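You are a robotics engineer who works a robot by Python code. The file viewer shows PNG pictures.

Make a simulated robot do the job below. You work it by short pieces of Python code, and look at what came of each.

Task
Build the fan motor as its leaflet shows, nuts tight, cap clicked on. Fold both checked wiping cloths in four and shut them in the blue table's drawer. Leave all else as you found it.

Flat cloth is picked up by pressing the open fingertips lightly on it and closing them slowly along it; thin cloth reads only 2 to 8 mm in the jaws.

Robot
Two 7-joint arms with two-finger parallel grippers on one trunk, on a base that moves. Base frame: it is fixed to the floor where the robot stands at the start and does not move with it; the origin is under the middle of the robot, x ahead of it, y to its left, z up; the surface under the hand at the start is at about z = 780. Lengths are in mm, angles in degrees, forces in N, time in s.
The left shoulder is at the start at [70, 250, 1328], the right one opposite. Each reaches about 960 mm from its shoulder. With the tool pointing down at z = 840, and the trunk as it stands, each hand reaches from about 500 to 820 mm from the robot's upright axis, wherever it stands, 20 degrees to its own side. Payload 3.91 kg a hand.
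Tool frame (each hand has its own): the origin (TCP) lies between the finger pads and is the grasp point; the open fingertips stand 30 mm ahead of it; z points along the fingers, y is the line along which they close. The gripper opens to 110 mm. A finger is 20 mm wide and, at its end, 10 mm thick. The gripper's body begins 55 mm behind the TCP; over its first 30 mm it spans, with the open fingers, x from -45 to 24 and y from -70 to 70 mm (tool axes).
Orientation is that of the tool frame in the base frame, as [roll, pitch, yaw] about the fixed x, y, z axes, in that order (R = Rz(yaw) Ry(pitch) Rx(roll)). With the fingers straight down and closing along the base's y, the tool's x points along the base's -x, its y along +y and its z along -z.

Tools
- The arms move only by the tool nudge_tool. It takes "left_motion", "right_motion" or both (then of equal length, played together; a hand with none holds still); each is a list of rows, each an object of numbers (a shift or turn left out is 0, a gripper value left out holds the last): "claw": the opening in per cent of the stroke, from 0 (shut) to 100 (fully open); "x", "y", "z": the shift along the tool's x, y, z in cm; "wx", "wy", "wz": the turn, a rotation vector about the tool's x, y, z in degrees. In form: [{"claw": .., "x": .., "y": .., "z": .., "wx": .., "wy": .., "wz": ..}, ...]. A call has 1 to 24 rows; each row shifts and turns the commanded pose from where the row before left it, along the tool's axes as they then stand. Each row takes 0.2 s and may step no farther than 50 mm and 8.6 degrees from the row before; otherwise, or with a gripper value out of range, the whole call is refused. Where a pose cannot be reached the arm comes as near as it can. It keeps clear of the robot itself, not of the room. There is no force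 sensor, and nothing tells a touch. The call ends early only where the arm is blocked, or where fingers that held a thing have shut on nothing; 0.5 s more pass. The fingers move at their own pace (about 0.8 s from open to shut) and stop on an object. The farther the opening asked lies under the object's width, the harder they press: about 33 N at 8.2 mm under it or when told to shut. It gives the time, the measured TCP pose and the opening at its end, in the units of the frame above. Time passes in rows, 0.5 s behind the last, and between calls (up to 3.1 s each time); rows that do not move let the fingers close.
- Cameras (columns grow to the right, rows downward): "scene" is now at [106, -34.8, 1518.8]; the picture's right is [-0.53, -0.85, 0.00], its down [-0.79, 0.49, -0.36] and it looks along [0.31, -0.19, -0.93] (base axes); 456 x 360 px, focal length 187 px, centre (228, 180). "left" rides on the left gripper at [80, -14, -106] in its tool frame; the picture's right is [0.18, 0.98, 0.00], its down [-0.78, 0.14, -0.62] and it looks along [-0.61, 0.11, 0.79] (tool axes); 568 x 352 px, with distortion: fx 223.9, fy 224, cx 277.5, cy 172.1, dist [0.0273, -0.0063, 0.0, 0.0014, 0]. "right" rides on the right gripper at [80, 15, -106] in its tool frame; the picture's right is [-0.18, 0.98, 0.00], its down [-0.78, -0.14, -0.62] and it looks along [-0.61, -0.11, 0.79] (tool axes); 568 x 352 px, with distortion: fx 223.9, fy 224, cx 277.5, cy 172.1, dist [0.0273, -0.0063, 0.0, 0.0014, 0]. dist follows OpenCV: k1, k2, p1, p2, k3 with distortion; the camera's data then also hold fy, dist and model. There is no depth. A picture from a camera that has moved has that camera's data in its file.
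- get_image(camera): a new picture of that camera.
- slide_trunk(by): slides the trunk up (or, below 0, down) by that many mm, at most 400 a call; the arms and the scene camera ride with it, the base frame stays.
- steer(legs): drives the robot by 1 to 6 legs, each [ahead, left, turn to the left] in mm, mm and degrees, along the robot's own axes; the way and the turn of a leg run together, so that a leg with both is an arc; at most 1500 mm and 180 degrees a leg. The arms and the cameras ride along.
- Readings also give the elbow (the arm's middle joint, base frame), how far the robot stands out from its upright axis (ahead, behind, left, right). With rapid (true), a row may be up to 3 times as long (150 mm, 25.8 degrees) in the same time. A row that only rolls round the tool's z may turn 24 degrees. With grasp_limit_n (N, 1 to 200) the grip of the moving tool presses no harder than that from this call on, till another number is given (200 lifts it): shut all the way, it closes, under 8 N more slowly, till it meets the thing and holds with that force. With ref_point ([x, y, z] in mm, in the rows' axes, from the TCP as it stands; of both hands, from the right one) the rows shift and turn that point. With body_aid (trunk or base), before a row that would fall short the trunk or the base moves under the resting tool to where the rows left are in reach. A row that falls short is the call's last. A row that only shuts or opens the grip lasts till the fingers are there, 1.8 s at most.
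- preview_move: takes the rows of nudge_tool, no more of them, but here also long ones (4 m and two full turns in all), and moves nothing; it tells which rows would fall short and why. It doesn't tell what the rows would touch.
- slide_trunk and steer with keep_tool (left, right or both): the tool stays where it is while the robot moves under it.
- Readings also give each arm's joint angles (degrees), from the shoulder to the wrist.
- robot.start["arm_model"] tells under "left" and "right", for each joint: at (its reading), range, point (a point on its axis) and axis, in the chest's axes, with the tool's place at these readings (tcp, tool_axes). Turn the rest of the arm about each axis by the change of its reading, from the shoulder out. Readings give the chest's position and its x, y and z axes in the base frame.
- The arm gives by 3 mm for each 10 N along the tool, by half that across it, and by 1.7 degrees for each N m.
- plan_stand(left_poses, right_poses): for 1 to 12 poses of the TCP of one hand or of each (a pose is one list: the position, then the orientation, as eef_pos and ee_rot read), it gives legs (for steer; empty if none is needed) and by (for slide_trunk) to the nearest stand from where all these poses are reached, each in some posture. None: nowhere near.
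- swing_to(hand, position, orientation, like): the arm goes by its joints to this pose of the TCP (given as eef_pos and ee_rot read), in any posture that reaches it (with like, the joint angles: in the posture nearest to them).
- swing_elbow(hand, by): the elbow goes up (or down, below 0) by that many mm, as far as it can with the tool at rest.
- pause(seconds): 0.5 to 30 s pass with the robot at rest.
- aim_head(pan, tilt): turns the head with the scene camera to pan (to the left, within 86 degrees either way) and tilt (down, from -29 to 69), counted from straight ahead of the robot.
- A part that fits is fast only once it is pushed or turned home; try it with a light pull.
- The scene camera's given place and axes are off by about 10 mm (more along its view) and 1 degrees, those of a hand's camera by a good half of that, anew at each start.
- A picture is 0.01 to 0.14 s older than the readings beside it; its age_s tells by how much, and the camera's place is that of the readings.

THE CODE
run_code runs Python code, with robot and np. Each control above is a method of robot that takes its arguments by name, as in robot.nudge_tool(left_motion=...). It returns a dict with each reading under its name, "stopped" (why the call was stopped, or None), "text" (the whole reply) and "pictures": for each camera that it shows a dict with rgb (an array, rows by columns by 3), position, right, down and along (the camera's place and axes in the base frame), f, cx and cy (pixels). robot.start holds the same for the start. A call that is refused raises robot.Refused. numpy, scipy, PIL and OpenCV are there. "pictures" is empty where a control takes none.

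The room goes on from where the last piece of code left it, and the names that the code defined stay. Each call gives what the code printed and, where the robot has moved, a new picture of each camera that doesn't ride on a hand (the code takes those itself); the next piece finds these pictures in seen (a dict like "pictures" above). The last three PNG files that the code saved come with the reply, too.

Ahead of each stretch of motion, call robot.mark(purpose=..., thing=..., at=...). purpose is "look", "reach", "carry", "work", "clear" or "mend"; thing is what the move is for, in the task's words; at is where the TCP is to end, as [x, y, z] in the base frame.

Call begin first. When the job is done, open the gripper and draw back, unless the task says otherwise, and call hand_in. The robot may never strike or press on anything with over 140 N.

Request:
begin()

```text
The code runs in /workdir/runs/start0.
time: 0.0
left_eef_pos: [422.8, -48.8, 852.2]
left_ee_rot: [179.8, 0.4, -179.9]
left_grip_width: 110.0
left_joint angles: [35.8, 10.5, -72.6, 97.2, 36.8, -97.6, 74.3]
left_elbow: [307.0, 304.0, 1010.0]
right_eef_pos: [411.4, -408.0, 822.0]
right_ee_rot: [-179.8, -0.3, -179.7]
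right_grip_width: 110.0
right_joint angles: [-3.9, 49.1, -18.0, 107.4, 44.1, -85.1, 24.7]
right_elbow: [71.0, -548.0, 1060.9]
trunk travel left (down, up): [-763.0, 177.0]
robot x, y, heading: [0.3, -4.1, -0.0]
stands out: [470.0, 290.0, 370.0, 640.0]
chest position: [3.2, -2.1, 1328.0]
chest axes: [[1.0, 0.0, -0.0026], [0.0, 1.0, 0.0015], [0.0026, -0.0015, 1.0]]
head pan, tilt: [-32.0, 68.7]
at 0 s; pictures: scene
```

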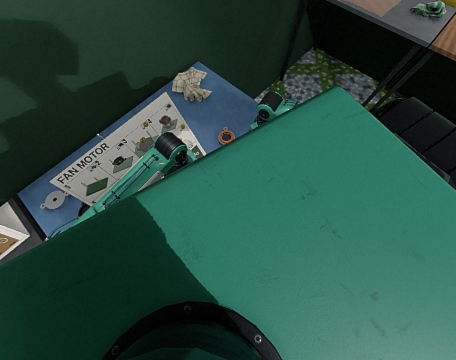

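```python
import numpy as np, cv2, json
from PIL import Image
print(robot.start.keys())
print(robot.start['arm_model'])
def save(img,name,scale=2):
    im=Image.fromarray(img)
    im=im.resize((int(im.width*scale),int(im.height*scale)),Image.LANCZOS)
    im.save(name)
P={}
for c in ['scene','left','right']:
    r=robot.get_image(camera=c)
    p=r['pictures'][c]
    P[c]=p
    print({k:v for k,v in p.items() if k!='rgb'})
    save(p['rgb'],c+'.png',3 if c=='scene' else 2)
print(r['text'])
```

```text
dict_keys(['stopped', 'text', 'time', 'left_eef_pos', 'left_ee_rot', 'left_grip_width', 'left_joint angles', 'left_elbow', 'right_eef_pos', 'right_ee_rot', 'right_grip_width', 'right_joint angles', 'right_elbow', 'trunk travel left (down, up)', 'robot x, y, heading', 'stands out', 'chest position', 'chest axes', 'head pan, tilt', 'pictures', 'arm_model'])
{'left': {'at': [35.75, 10.49, -72.57, 97.23, 36.85, -97.63, 74.28], 'range': [[-66.0, 170.0], [-23.0, 147.0], [-147.0, 147.0], [2.0, 144.0], [-164.0, 164.0], [-115.0, 115.0], [-172.0, 172.0]], 'point': [[66.5, 176.4, 0.2], [66.5, 252.0, 0.1], [135.7, 273.7, -95.5], [304.1, 305.5, -317.8], [348.3, 193.9, -317.4], [416.0, -46.0, -283.1], [416.6, -46.0, -338.1]], 'axis': [[0.0, -1.0, 0.0015], [0.81, 0.0009, 0.5864], [-0.5766, -0.1808, 0.7968], [-0.7409, -0.2954, -0.6032], [-0.2691, 0.9534, -0.1364], [-0.9619, -0.2731, -0.0115], [-0.012, 0.0003, 0.9999]], 'slides': [False, False, False, False, False, False, False], 'tcp': [418.2, -46.0, -473.1], 'tool_axes': [[-0.9999, -0.0023, -0.012], [-0.0023, 1.0, -0.0003], [0.012, -0.0003, -0.9999]]}, 'right': {'at': [-3.91, 49.07, -18.04, 107.45, 44.11, -85.12, 24.65], 'range': [[-66.0, 170.0], [-23.0, 147.0], [-147.0, 147.0], [2.0, 144.0], [-164.0, 164.0], [-115.0, 115.0], [-172.0, 172.0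]], 'point': [[66.5, -172.4, 0.8], [66.5, -248.0, 0.9], [61.4, -338.8, -77.4], [68.0, -546.6, -266.1], [179.7, -510.1, -290.6], [407.0, -404.4, -312.5], [407.1, -404.7, -367.5]], 'axis': [[0.0, -1.0, 0.0015], [-0.9978, 0.0001, 0.0657], [-0.043, -0.7565, -0.6526], [0.3562, -0.6219, 0.6974], [0.9034, 0.42, -0.0869], [0.422, -0.9066, 0.0057], [0.0006, -0.006, -1.0]], 'slides': [False, False, False, False, False, False, False], 'tcp': [407.1, -405.5, -502.5], 'tool_axes': [[-1.0, -0.0054, -0.0006], [-0.0054, 1.0, -0.006], [0.0006, -0.006, -1.0]]}}
{'position': array([ 106. ,  -34.8, 1518.8]), 'right': array([-5.299e-01, -8.480e-01,  1.000e-04]), 'down': array([-0.7912,  0.4943, -0.3601]), 'along': array([ 0.3053, -0.1909, -0.9329]), 'f': 186.8, 'cx': 228.0, 'cy': 180.0, 'age_s': 0.04}
{'position': array([342. , -63.4, 957.5]), 'right': array([-0.1799,  0.9837,  0.0023]), 'down': array([0.771 , 0.1395, 0.6215]), 'along': array([ 0.611 ,  0.1135, -0.7835]), 'f': 223.9, 'cx': 277.5, 'cy': 172.1, 'fy': 224.0, 'dist': array([ 0.0273, -0.0063,  0.    ,  0.0014,  0.    ]), 'model': 'radial', 'age_s': 0.036}
{'position': array([ 331.9, -393.8,  928.4]), 'right': array([ 0.1733,  0.9848, -0.003 ]), 'down': array([ 0.779 , -0.1352,  0.6124]), 'along': array([ 0.6026, -0.1085, -0.7906]), 'f': 223.9, 'cx': 277.5, 'cy': 172.1, 'fy': 224.0, 'dist': array([ 0.0273, -0.0063,  0.    ,  0.0014,  0.    ]), 'model': 'radial', 'age_s': 0.038}
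taken
at 0 s; pictures: scene.png, left.png, right.png
```

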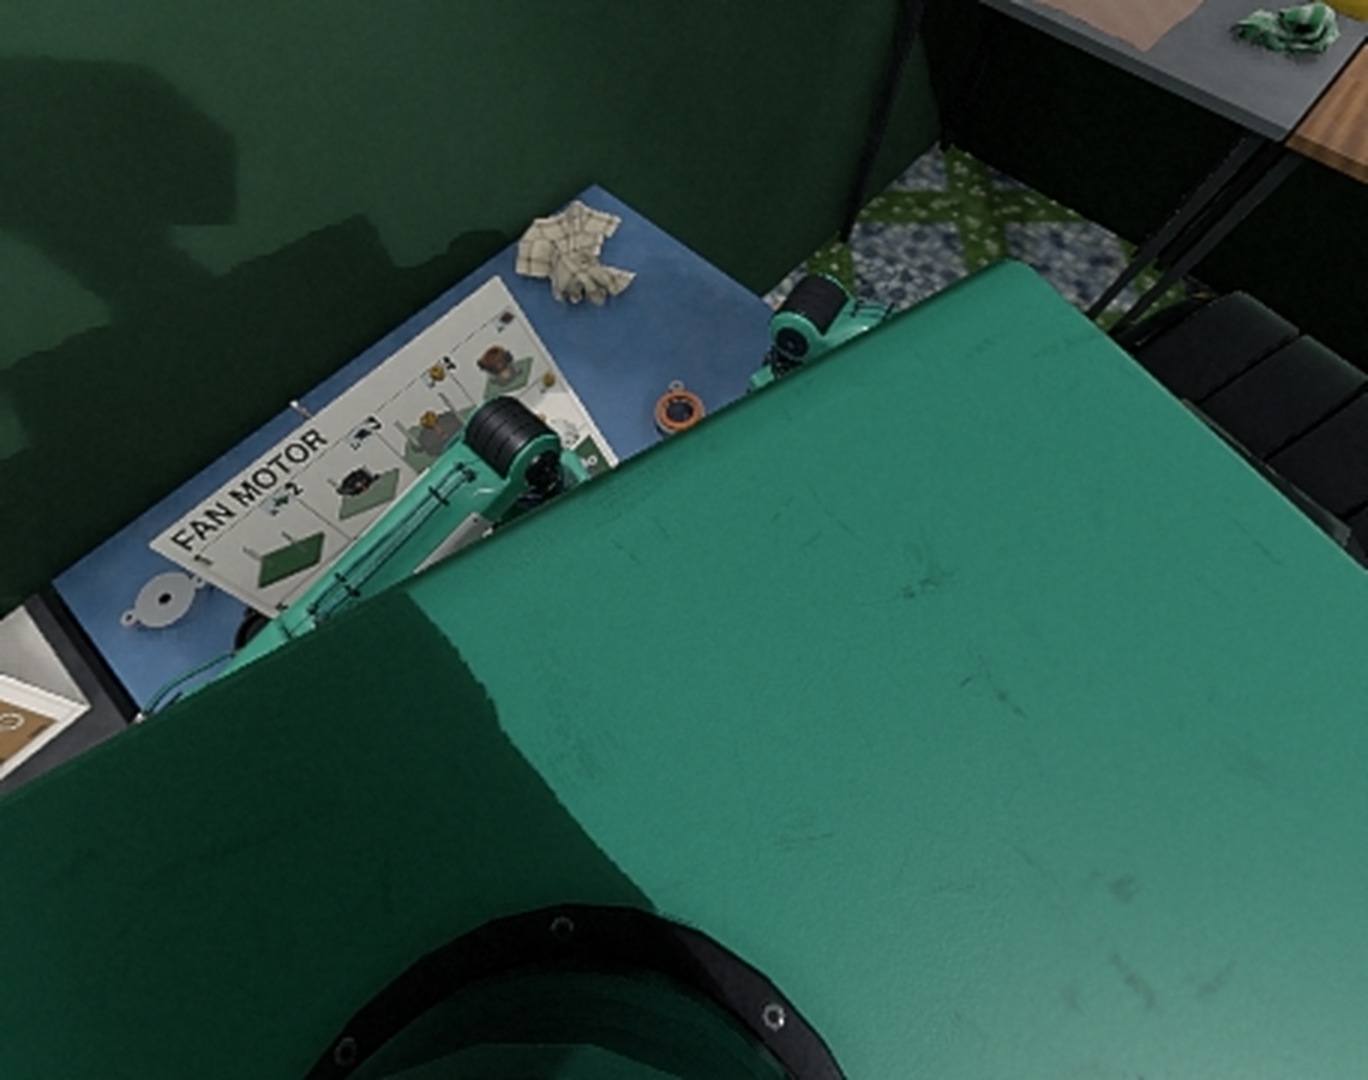

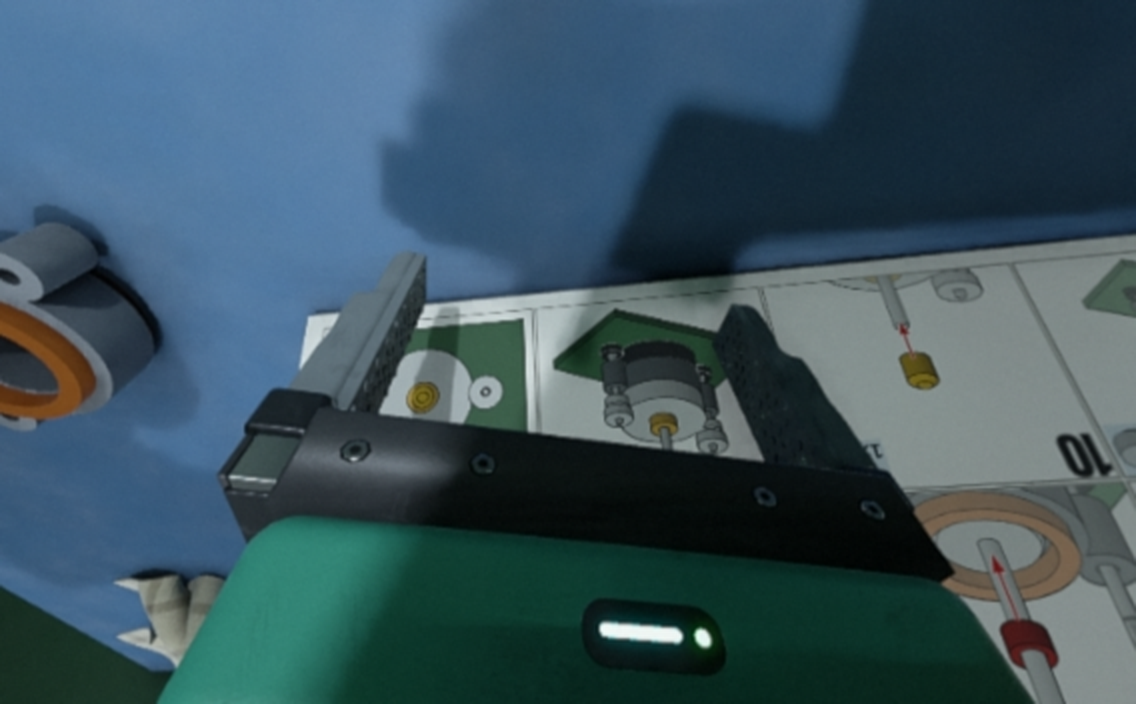

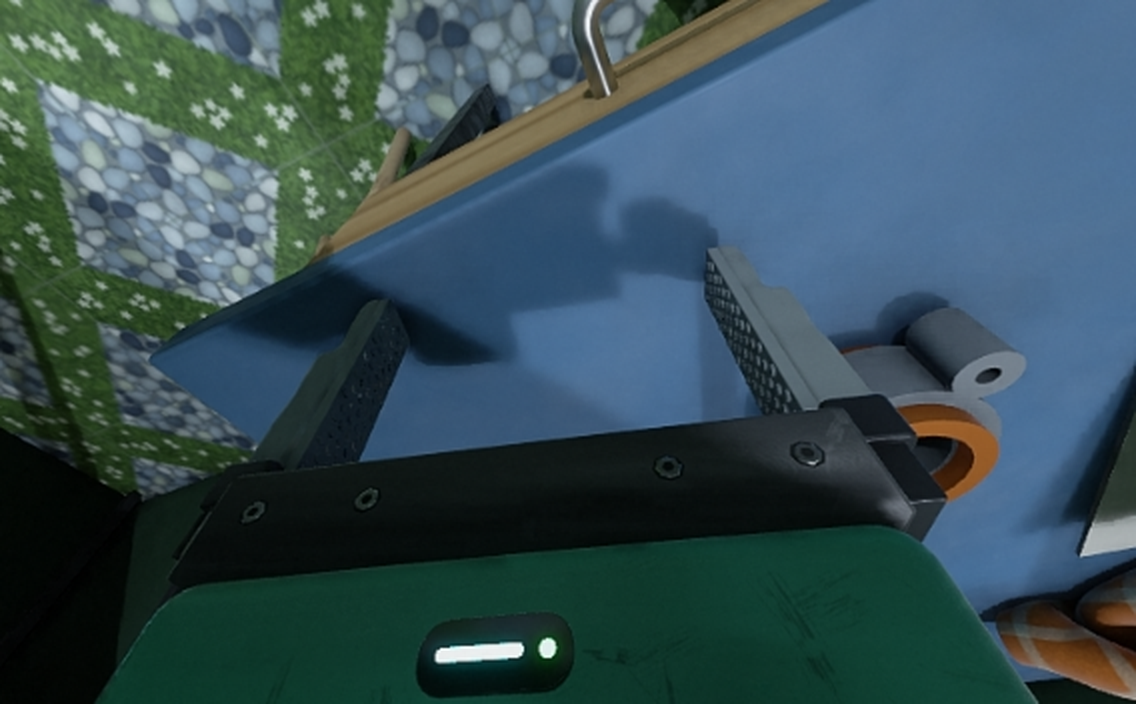

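```python
robot.mark(purpose='look',thing='the blue table and the room',at=[422,-49,852])
S=[]
for i,(pa,ti) in enumerate([(-70,35),(0,45),(65,35)]):
    r=robot.aim_head(pan=pa,tilt=ti)
    p=robot.get_image(camera='scene')['pictures']['scene']
    S.append(p)
    print({k:v for k,v in p.items() if k!='rgb'})
    save(p['rgb'],f's{i}.png',3)
```

```text
{'position': array([  88.4,  -96.8, 1567.9]), 'right': array([-0.9399, -0.3415,  0.0019]), 'down': array([-0.1976,  0.5392, -0.8187]), 'along': array([ 0.2785, -0.7698, -0.5743]), 'f': 186.8, 'cx': 228.0, 'cy': 180.0, 'age_s': 0.042}
{'position': array([ 146. ,   -2.4, 1551. ]), 'right': array([-9.0e-04, -1.0e+00, -1.5e-03]), 'down': array([-0.7088,  0.0017, -0.7054]), 'along': array([ 7.054e-01,  4.000e-04, -7.088e-01]), 'f': 186.8, 'cx': 228.0, 'cy': 180.0, 'age_s': 0.047}
{'position': array([  96.7,   88.7, 1568.1]), 'right': array([ 0.9056, -0.4242, -0.003 ]), 'down': array([-0.2452, -0.5177, -0.8197]), 'along': array([ 0.3462,  0.743 , -0.5728]), 'f': 186.8, 'cx': 228.0, 'cy': 180.0, 'age_s': 0.035}
at 5 s; pictures: scene, s0.png, s1.png, s2.png
```

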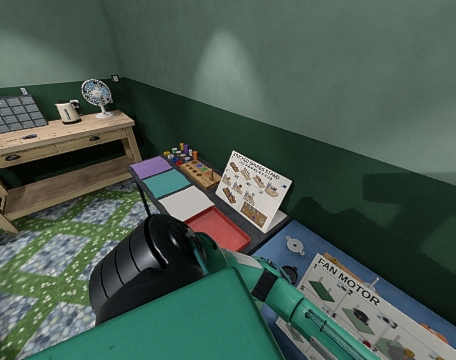

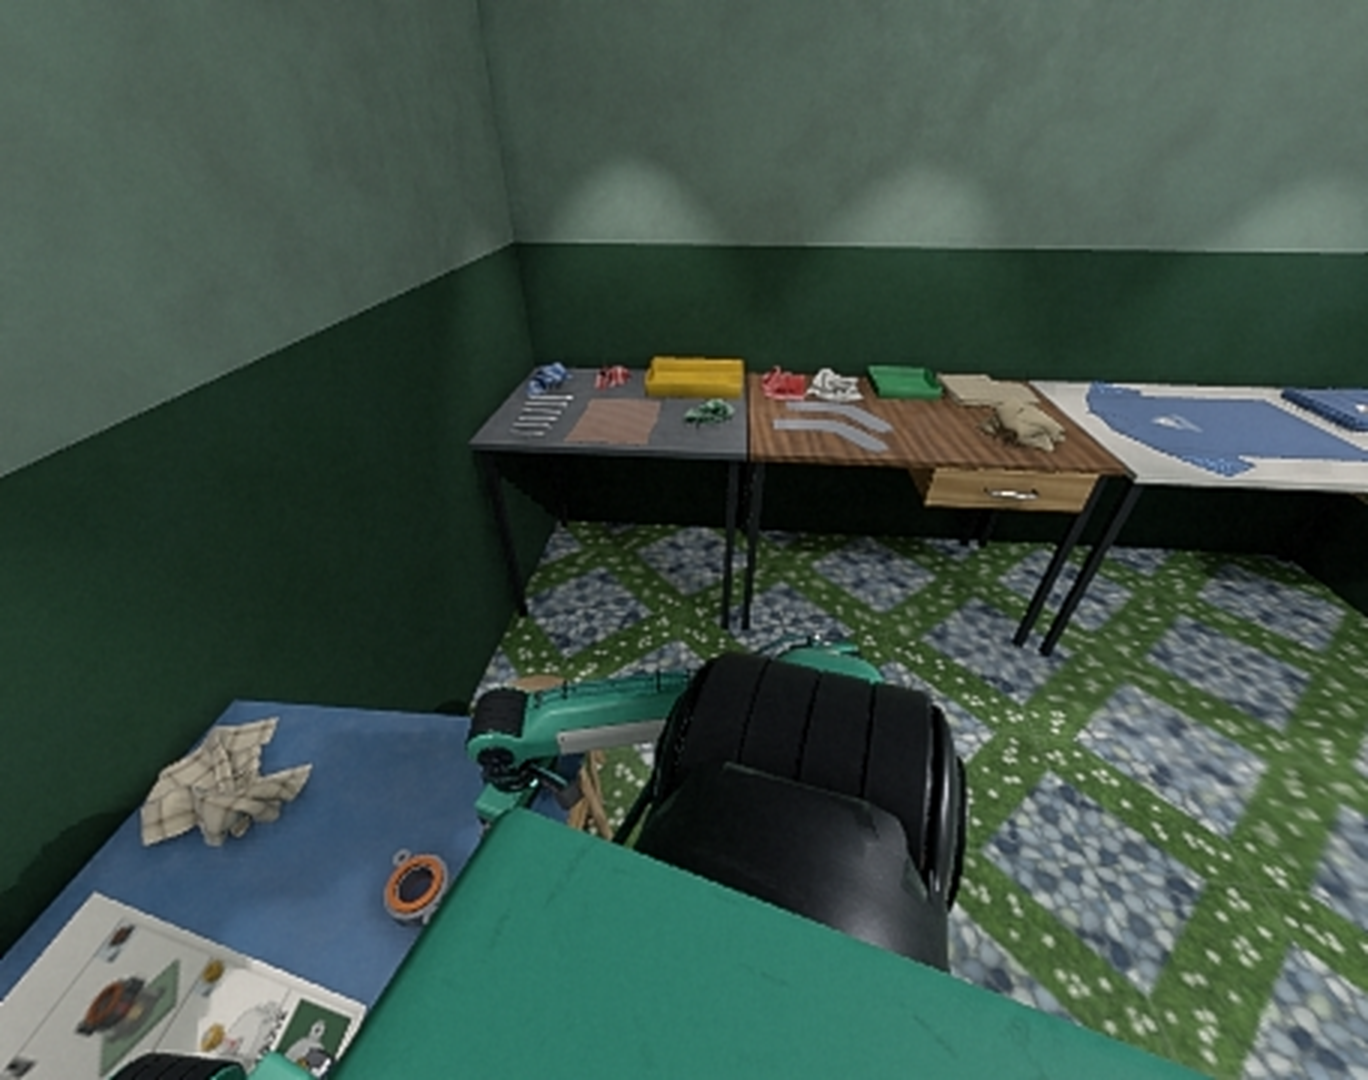

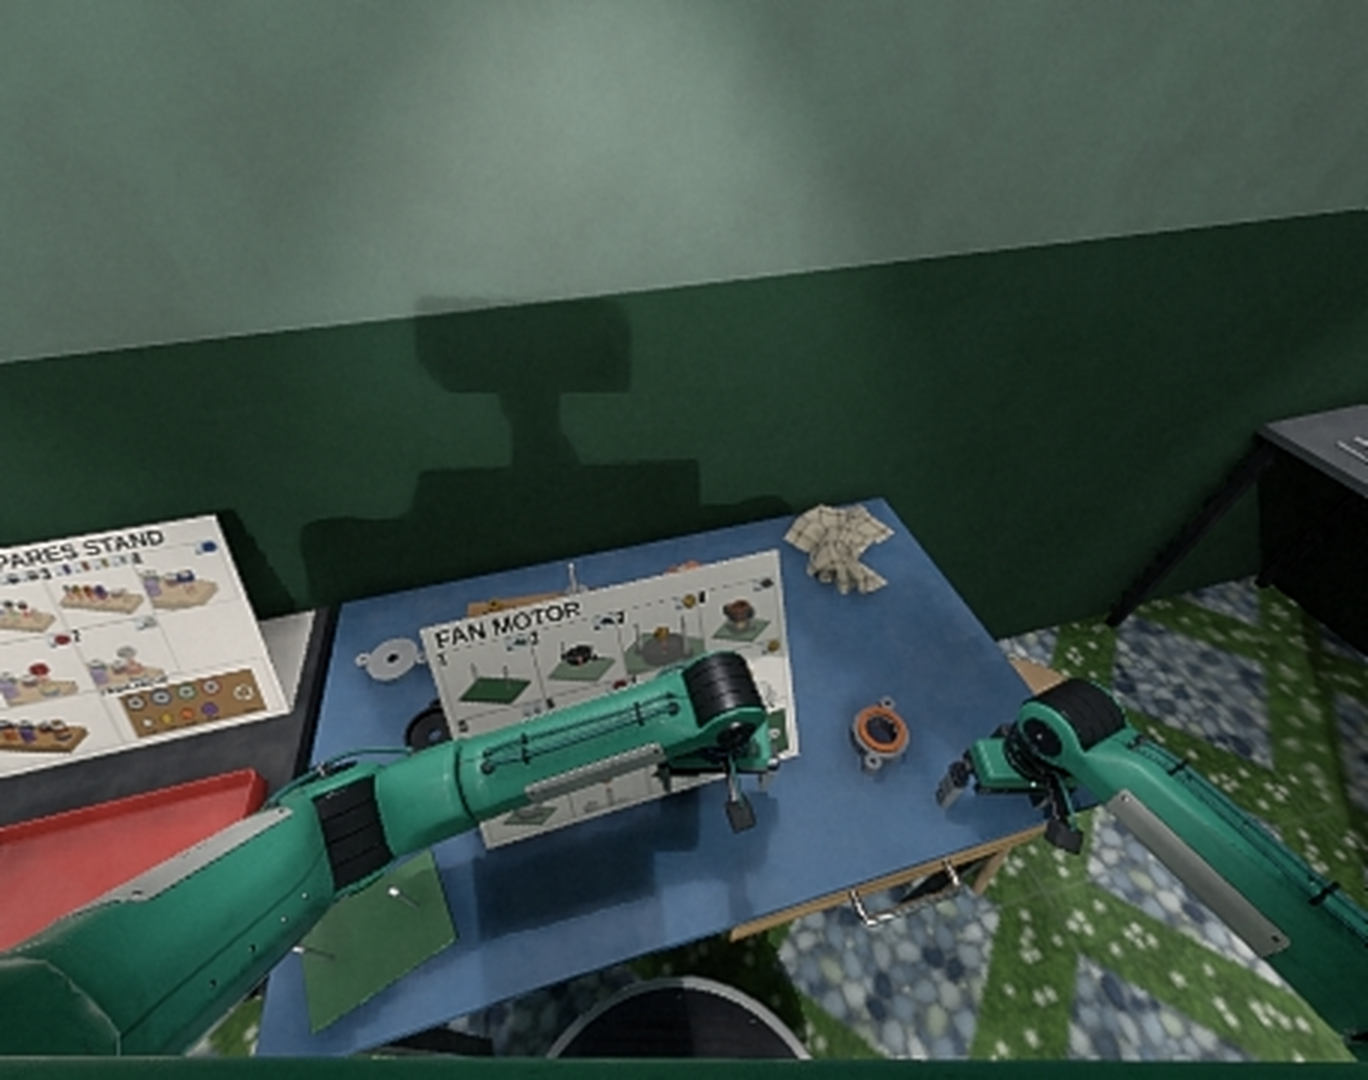

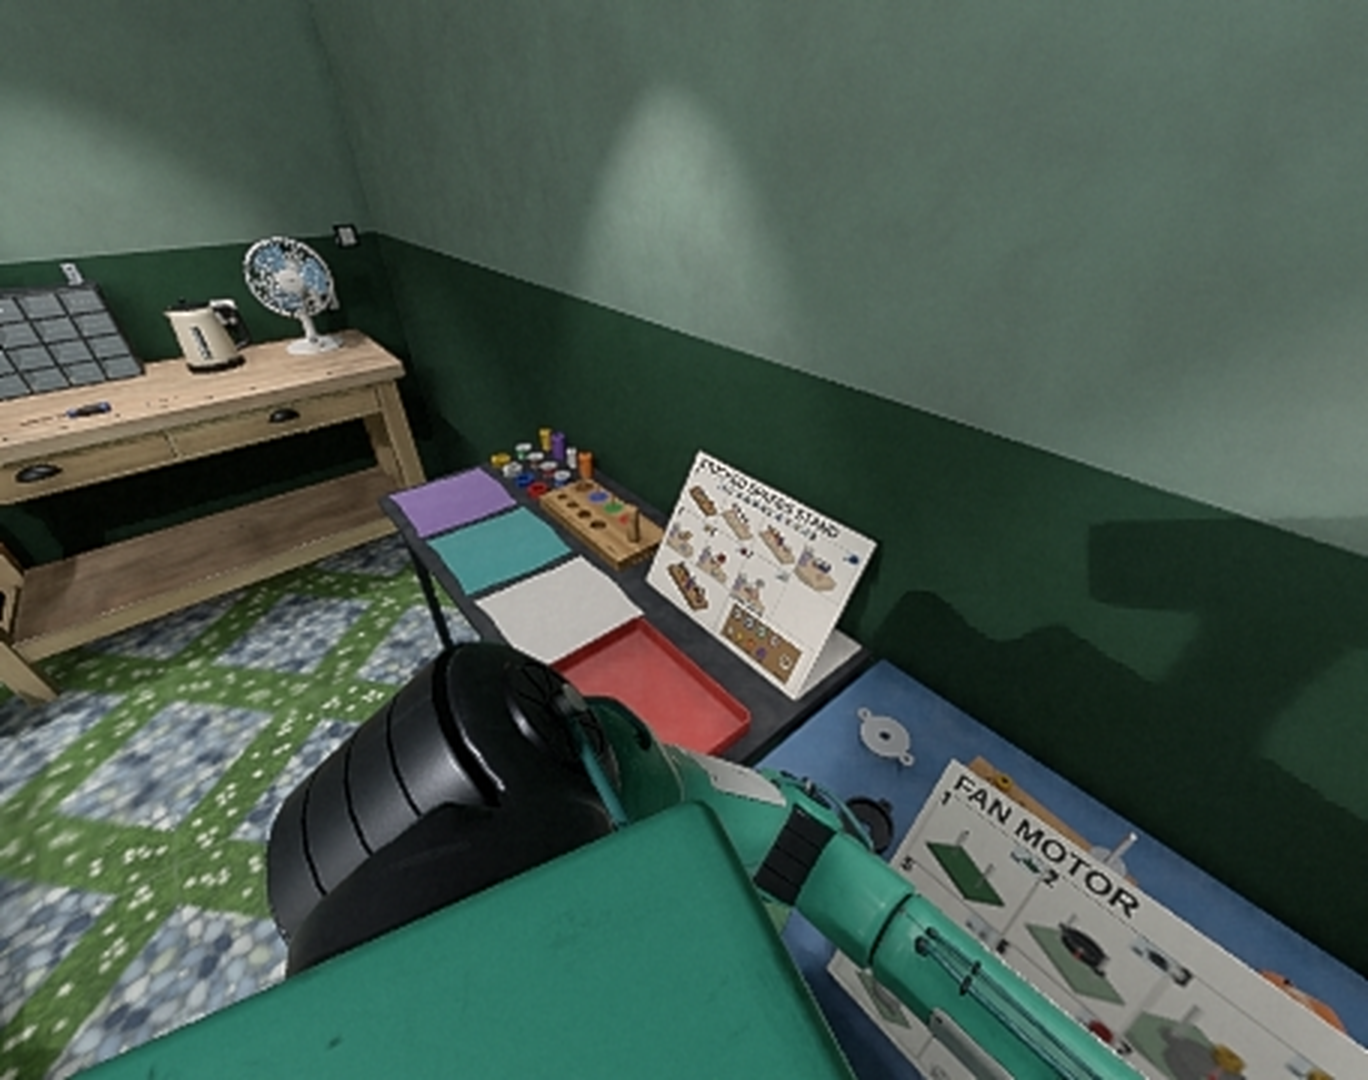

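```python
from scipy.spatial.transform import Rotation as Rot
def ray(p,u,v):
    if 'dist' in p:
        K=np.array([[p['f'],0,p['cx']],[0,p['fy'],p['cy']],[0,0,1.]])
        xy=cv2.undistortPoints(np.array([[[u,v]]],float),K,np.array(p['dist']))[0,0]
    else:
        xy=np.array([(u-p['cx'])/p['f'],(v-p['cy'])/p['f']])
    d=p['right']*xy[0]+p['down']*xy[1]+p['along']
    return d/np.linalg.norm(d)
def bp(p,u,v,z=780):
    d=ray(p,u,v); t=(z-p['position'][2])/d[2]
    return p['position']+t*d
def proj(p,X):
    X=np.atleast_2d(np.array(X,float))-p['position']
    x=X@p['right'];y=X@p['down'];z=X@p['along']
    z=np.where(z<1e-3,1e-3,z)
    x=x/z;y=y/z
    if 'dist' in p:
        k1,k2,p1,p2,k3=p['dist'];r2=x*x+y*y
        r2c=np.minimum(r2,4.0)
        s=1+k1*r2c+k2*r2c*r2c
        x,y=x*s+2*p1*x*y+p2*(r2+2*x*x),y*s+p1*(r2+2*y*y)+2*p2*x*y
    return np.stack([p['f']*x+p['cx'],p.get('fy',p['f'])*y+p['cy']],1)
def tri(obs):
    A=np.zeros((3,3));b=np.zeros(3)
    for p,u,v in obs:
        d=ray(p,u,v);M=np.eye(3)-np.outer(d,d);A+=M;b+=M@p['position']
    X=np.linalg.solve(A,b)
    res=[np.round(proj(p,X)[0]-[u,v],1) for p,u,v in obs]
    return X,res
def B(p,u,v,z=780,s=3):
    return np.round(bp(p,(u+.5)/s-.5,(v+.5)/s-.5,z),0)
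p=S[1]
for n,(u,v) in dict(BL=(341,603),BR=(882,498),FRish=(1040,828),Fmid=(730,932),FL=(400,1030),cardBL=(487,847),cardBR=(798,755),plate1=(430,852),plate2=(455,937),plate3=(313,1032),stator=(880,745),cover=(393,662),rear=(430,730),cloth=(840,550)).items():
    print(n,B(p,u,v))
def T(obs,s=3):
    X,res=tri([(p,(u+.5)/s-.5,(v+.5)/s-.5) for p,u,v in obs]);return np.round(X,1),res
print('cardTL',T([(S[1],420,628),(S[2],955,760),(P['scene'],150,543)]))
print('cardTR',T([(S[1],778,549),(S[0],97,893),(P['scene'],497,276)]))
print('BR',T([(S[1],882,498),(S[0],233,701),(P['scene'],595,184)]))
print('BL',T([(S[1],341,603),(S[2],884,660),(P['scene'],52,580)]))
```

```text
BL [762. 600. 780.]
BR [1040. -416.  780.]
FRish [ 392. -458.  780.]
Fmid [281. -53. 780.]
FL [197. 295. 780.]
cardBL [371. 248. 780.]
cardBR [ 488. -160.  780.]
plate1 [365. 318. 780.]
plate2 [277. 261. 780.]
plate3 [195. 385. 780.]
stator [ 503. -279.  780.]
cover [641. 465. 780.]
rear [526. 369. 780.]
cloth [ 888. -298.  780.]
cardTL (array([ 519.7,  291.7, 1032.2]), [array([1.4, 1.1]), array([ 2.3, -1.8]), array([-0.6,  2.7])])
cardTR (array([ 686.9, -132. ,  996.5]), [array([ 0.3, -0.8]), array([-1.4,  1. ]), array([1., 1.])])
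BR (array([1106.9, -448.6,  726.8]), [array([ 0.4, -0.5]), array([-0.4,  0.3]), array([0.1, 0.7])])
BL (array([805.4, 637.9, 720.8]), [array([1.3, 0.5]), array([ 1.1, -0.9]), array([-0.9,  2. ])])
at 5 s; pictures: none, as the robot has not moved
```

```python
from scipy.spatial.transform import Slerp
ST=dict(robot.start)
def upd(r):
    global ST
    for k,v in r.items():
        if k not in('pictures',): ST[k]=v
    return r
def RPY(e): return Rot.from_euler('xyz',e,degrees=True).as_matrix()
def toRPY(R): return Rot.from_matrix(R).as_euler('xyz',degrees=True)
def pose(h): return np.array(ST[h+'_eef_pos'],float),RPY(ST[h+'_ee_rot'])
def Rz(a): return Rot.from_euler('z',a,degrees=True).as_matrix()
def Ry(a): return Rot.from_euler('y',a,degrees=True).as_matrix()
def Rx(a): return Rot.from_euler('x',a,degrees=True).as_matrix()
R0=np.diag([-1.,1,-1])
def OR(yaw=0,fwd=0,side=0):
    # yaw: heading of the tool's -x ; fwd: fingers tilted toward that heading
    return Rz(yaw)@Ry(-fwd)@Rx(side)@R0
TH=15.3
nv=np.array([np.cos(np.radians(TH)),np.sin(np.radians(TH)),0]);tv=np.array([-nv[1],nv[0],0]);zv=np.array([0,0,1.])
def W(n,t,z): return n*nv+t*tv+z*zv
def NT(X): X=np.array(X,float); return np.round([X@nv,X@tv,X[2]],1)
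def path(p0,R0_,wps,step=40,astep=7.5,ease=True):
    # wps: list of (pos,R,claw or None[,step]) -> list of (pos,R,claw)
    out=[];p=np.array(p0,float);R=R0_
    for w in wps:
        p1=np.array(w[0],float);R1=R if w[1] is None else w[1];c=w[2] if len(w)>2 else None
        st=w[3] if len(w)>3 else step
        rv=Rot.from_matrix(R.T@R1).as_rotvec()
        n=int(max(1,np.ceil(np.linalg.norm(p1-p)/st-1e-6),np.ceil(np.degrees(np.linalg.norm(rv))/astep-1e-6)))
        for i in range(1,n+1):
            s=i/n
            out.append((p+(p1-p)*s,R@Rot.from_rotvec(rv*s).as_matrix(),c))
        p=p1;R=R1
    return out
def rows_of(p,R,pts):
    rows=[]
    for p1,R1,c in pts:
        d=R.T@(p1-p)/10;w=np.degrees(Rot.from_matrix(R.T@R1).as_rotvec())
        row=dict(x=float(d[0]),y=float(d[1]),z=float(d[2]),wx=float(w[0]),wy=float(w[1]),wz=float(w[2]))
        if c is not None: row['claw']=float(np.clip(c/1.1,0,100))
        rows.append(row);p=p1;R=R1
    return rows
CMD={h:pose(h) for h in('left','right')}
def sync(h=None):
    for k in([h] if h else['left','right']): CMD[k]=pose(k)
def show(h):
    p,R=pose(h);pc,Rc=CMD[h]
    print(h,'pos',p,'NT',NT(p),'rpy',ST[h+'_ee_rot'],'w',ST[h+'_grip_width'],'| meas-cmd',np.round(p-pc,1),np.round(np.degrees(Rot.from_matrix(R@Rc.T).as_rotvec()),1),'q',ST[h+'_joint angles'],'elb',ST[h+'_elbow'])
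def go(left=None,right=None,step=40,astep=7.5,prev=False,quiet=False,**kw):
    pts={}
    for h,w in(('left',left),('right',right)):
        if w is not None: pts[h]=path(*CMD[h],w,step,astep)
    N=max(len(v) for v in pts.values())
    for h in pts:
        while len(pts[h])<N: pts[h].append((pts[h][-1][0],pts[h][-1][1],None))
    rows={h:rows_of(*CMD[h],pts[h]) for h in pts}
    if prev:
        if N>24:
            pts={h:path(*CMD[h],w,200,40) for h,w in(('left',left),('right',right)) if w is not None}
            N=max(len(v) for v in pts.values())
            for h in pts:
                while len(pts[h])<N: pts[h].append((pts[h][-1][0],pts[h][-1][1],None))
            rows={h:rows_of(*CMD[h],pts[h]) for h in pts}
        r=robot.preview_move(**{h+'_motion':rows[h] for h in rows});print(N,'rows:',r['text']);return r
    k=int(np.ceil(N/24));L=int(np.ceil(N/k))
    for i in range(0,N,L):
        r=upd(robot.nudge_tool(**{h+'_motion':rows[h][i:i+L] for h in rows},**kw))
        for h in pts: CMD[h]=pts[h][min(i+L,N)-1][:2]
        if r['stopped']:
            print('STOPPED',r['stopped']);print(r['text'][:600])
            for h in pts: show(h)
            for h in pts: sync(h)
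            return r
    if not quiet:
        for h in pts: show(h)
    return r
PICS={}
def pic(c,name=None,scale=2,rot=True):
    r=robot.get_image(camera=c);p=r['pictures'][c]
    if name:
        PICS[name]=p
        save(p['rgb'],name+'.png',scale)
    return p
upd(robot.get_image(camera='left'))
print(ST['text'])
Rl=OR(5,38)
cam=W(255,-71,1075)
pl=cam-Rl@np.array([80,-14,-106.])
print(pl,NT(pl))
go(left=[(W(375,-150,930),OR(2,10),None),(pl,Rl,None)],prev=True)
```

```text
taken
[ 391.28970058   23.93294372 1040.72377814] [ 383.7  -80.2 1040.7]
7 rows: every row is in reach
at 5 s; pictures: scene
```

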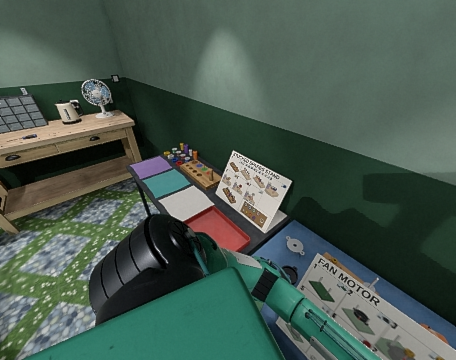

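```python
robot.mark(purpose='look',thing="the fan motor's leaflet",at=list(pl))
go(left=[(W(375,-150,930),OR(2,10),None),(pl,Rl,None)])
upd(robot.aim_head(pan=12,tilt=47))
pic('left','leaf1',3);pic('scene','sc1',3)
```

```text
left pos [ 390.8   24.6 1041. ] NT [ 383.4  -79.4 1041. ] rpy [179.9, 38.2, -175.1] w 110.0 | meas-cmd [-0.5  0.7  0.3] [ 0.1 -0.2 -0. ] q [60.6, 18.3, -94.1, 134.2, 23.7, -115.6, 107.6] elb [406.0, 356.0, 1138.0]
at 9 s; pictures: scene, leaf1.png, sc1.png
```

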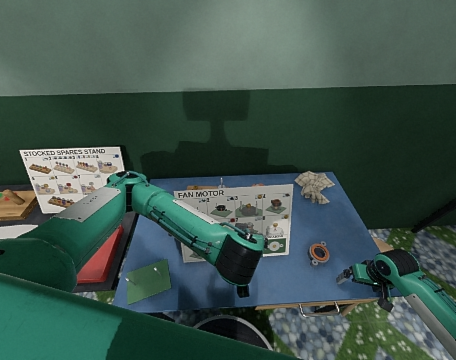

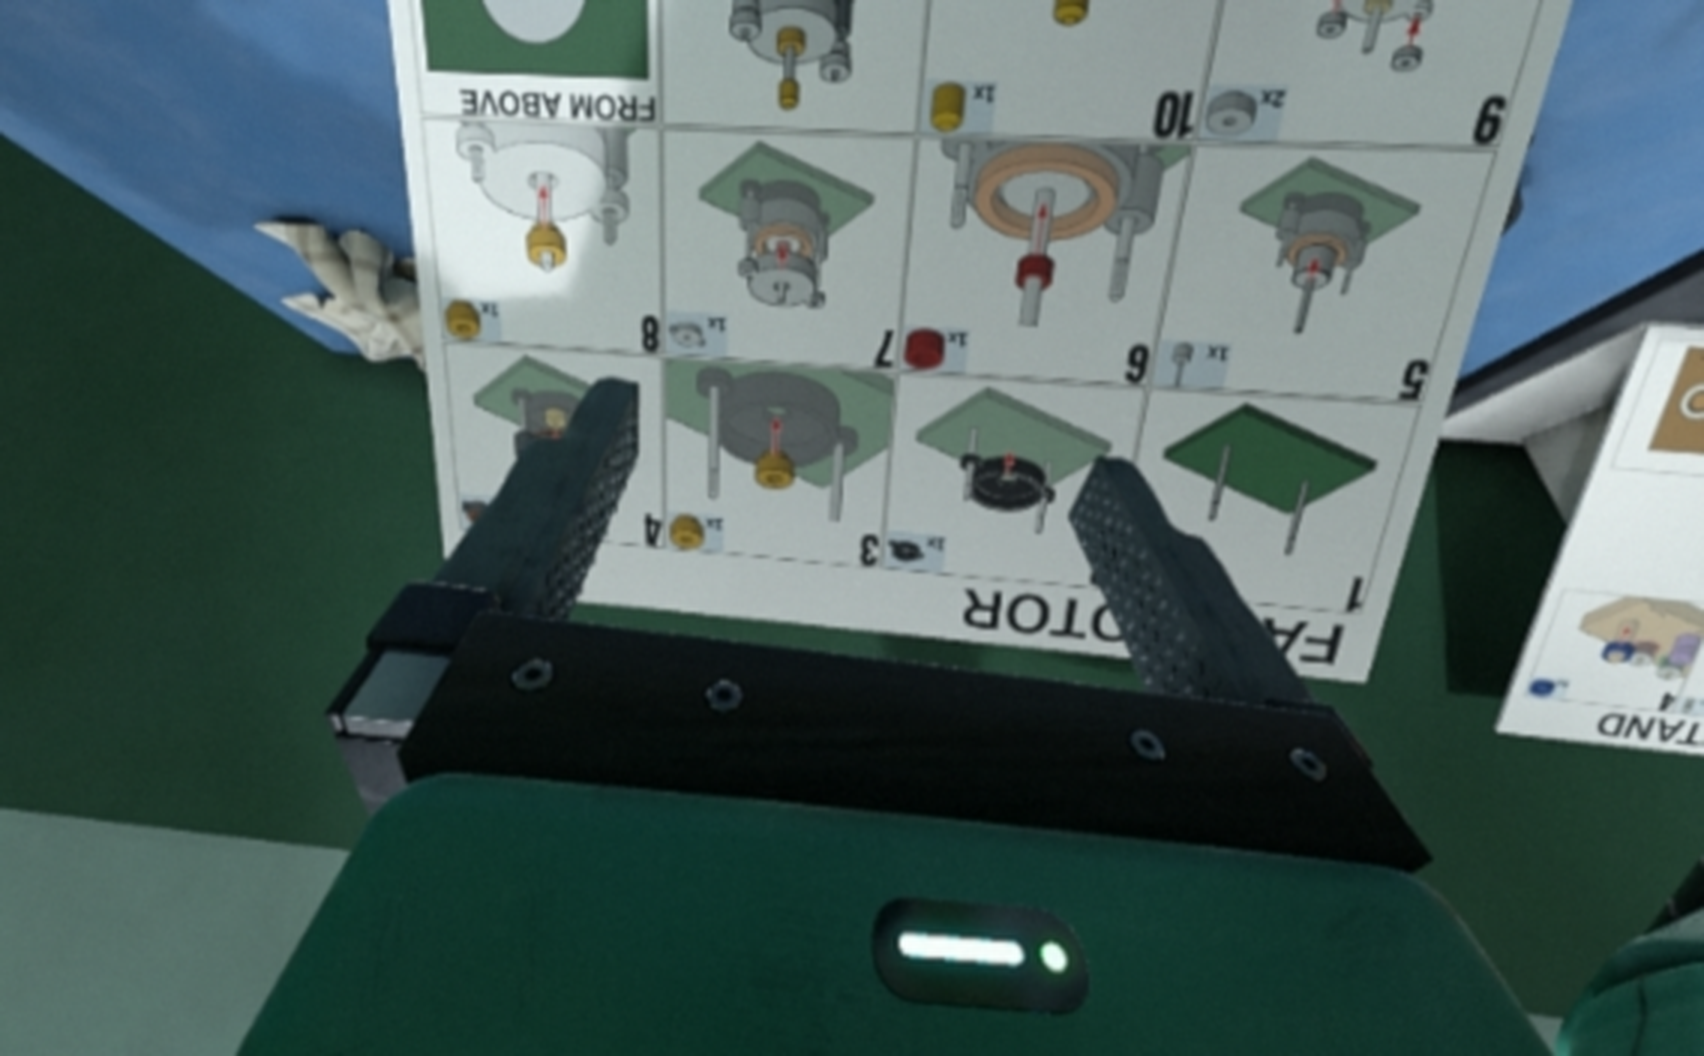

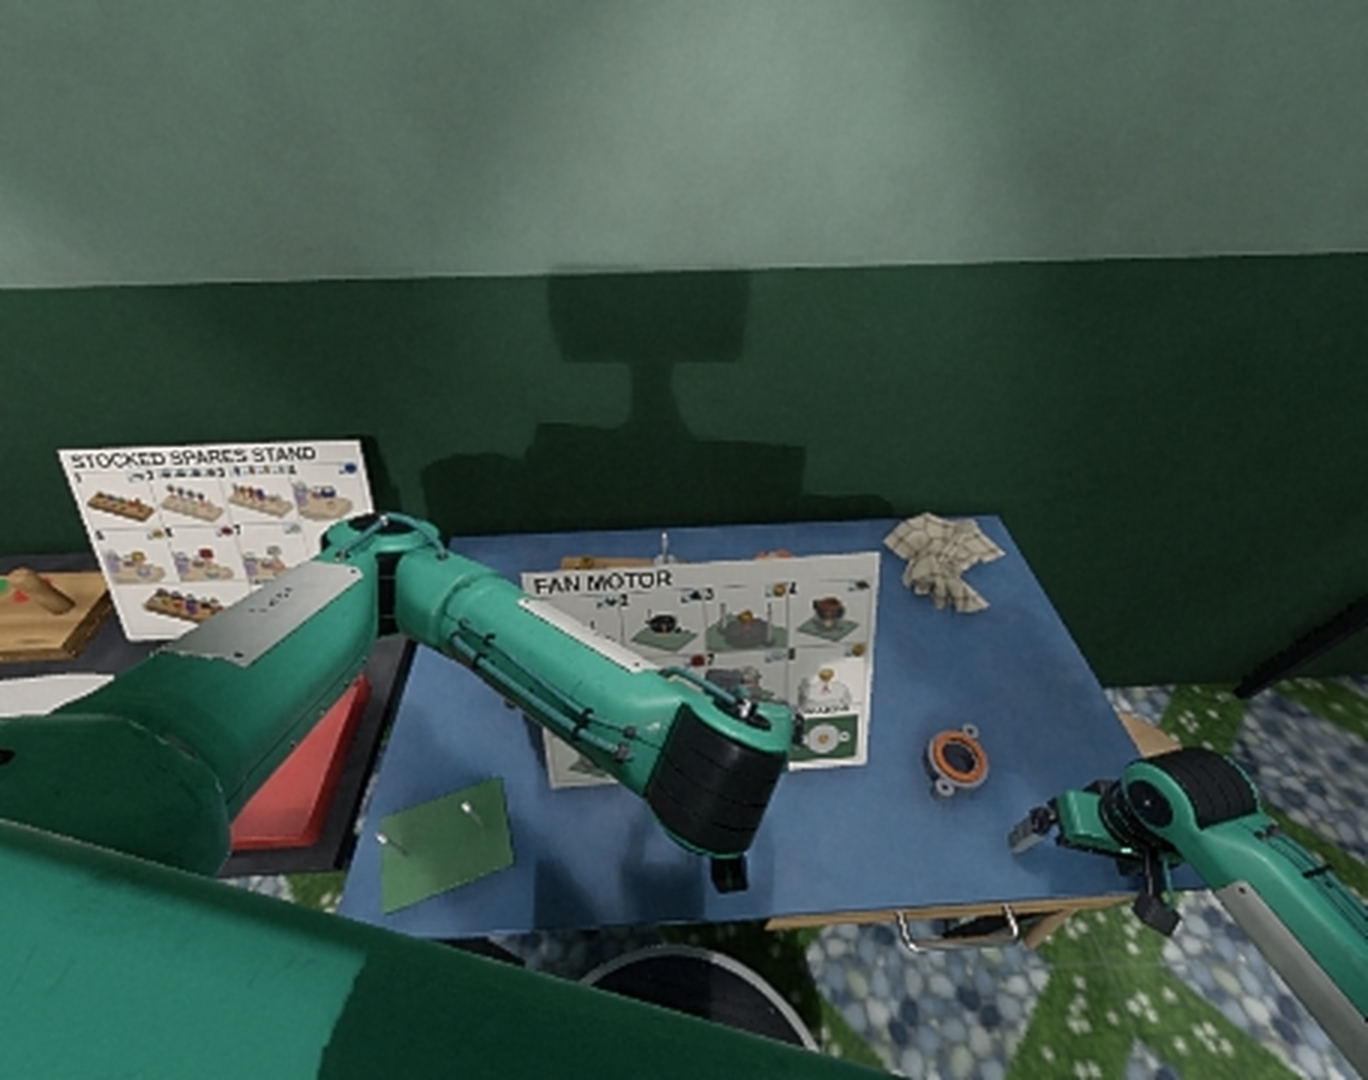

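```python
def crop(p,box,name,scale=6,rot=False):
    im=Image.fromarray(p['rgb']).crop(box)
    im=im.resize((im.width*scale,im.height*scale),Image.BICUBIC)
    if rot: im=im.rotate(180)
    im.save(name+'.png')
def avgpic(c,n=4,name=None):
    ps=[robot.get_image(camera=c)['pictures'][c] for _ in range(n)]
    p=dict(ps[-1]);p['rgb']=np.clip(np.mean([q['rgb'].astype(float) for q in ps],0)+.5,0,255).astype(np.uint8)
    if name: PICS[name]=p
    return p
p=avgpic('left',4,'leaf1')
crop(p,(300,0,530,230),'a',6,True)
crop(p,(120,0,350,230),'b',6,True)
crop(P['left'],(140,110,568,352),'c',4,True)
```

```text
at 9 s; pictures: a.png, b.png, c.png
```

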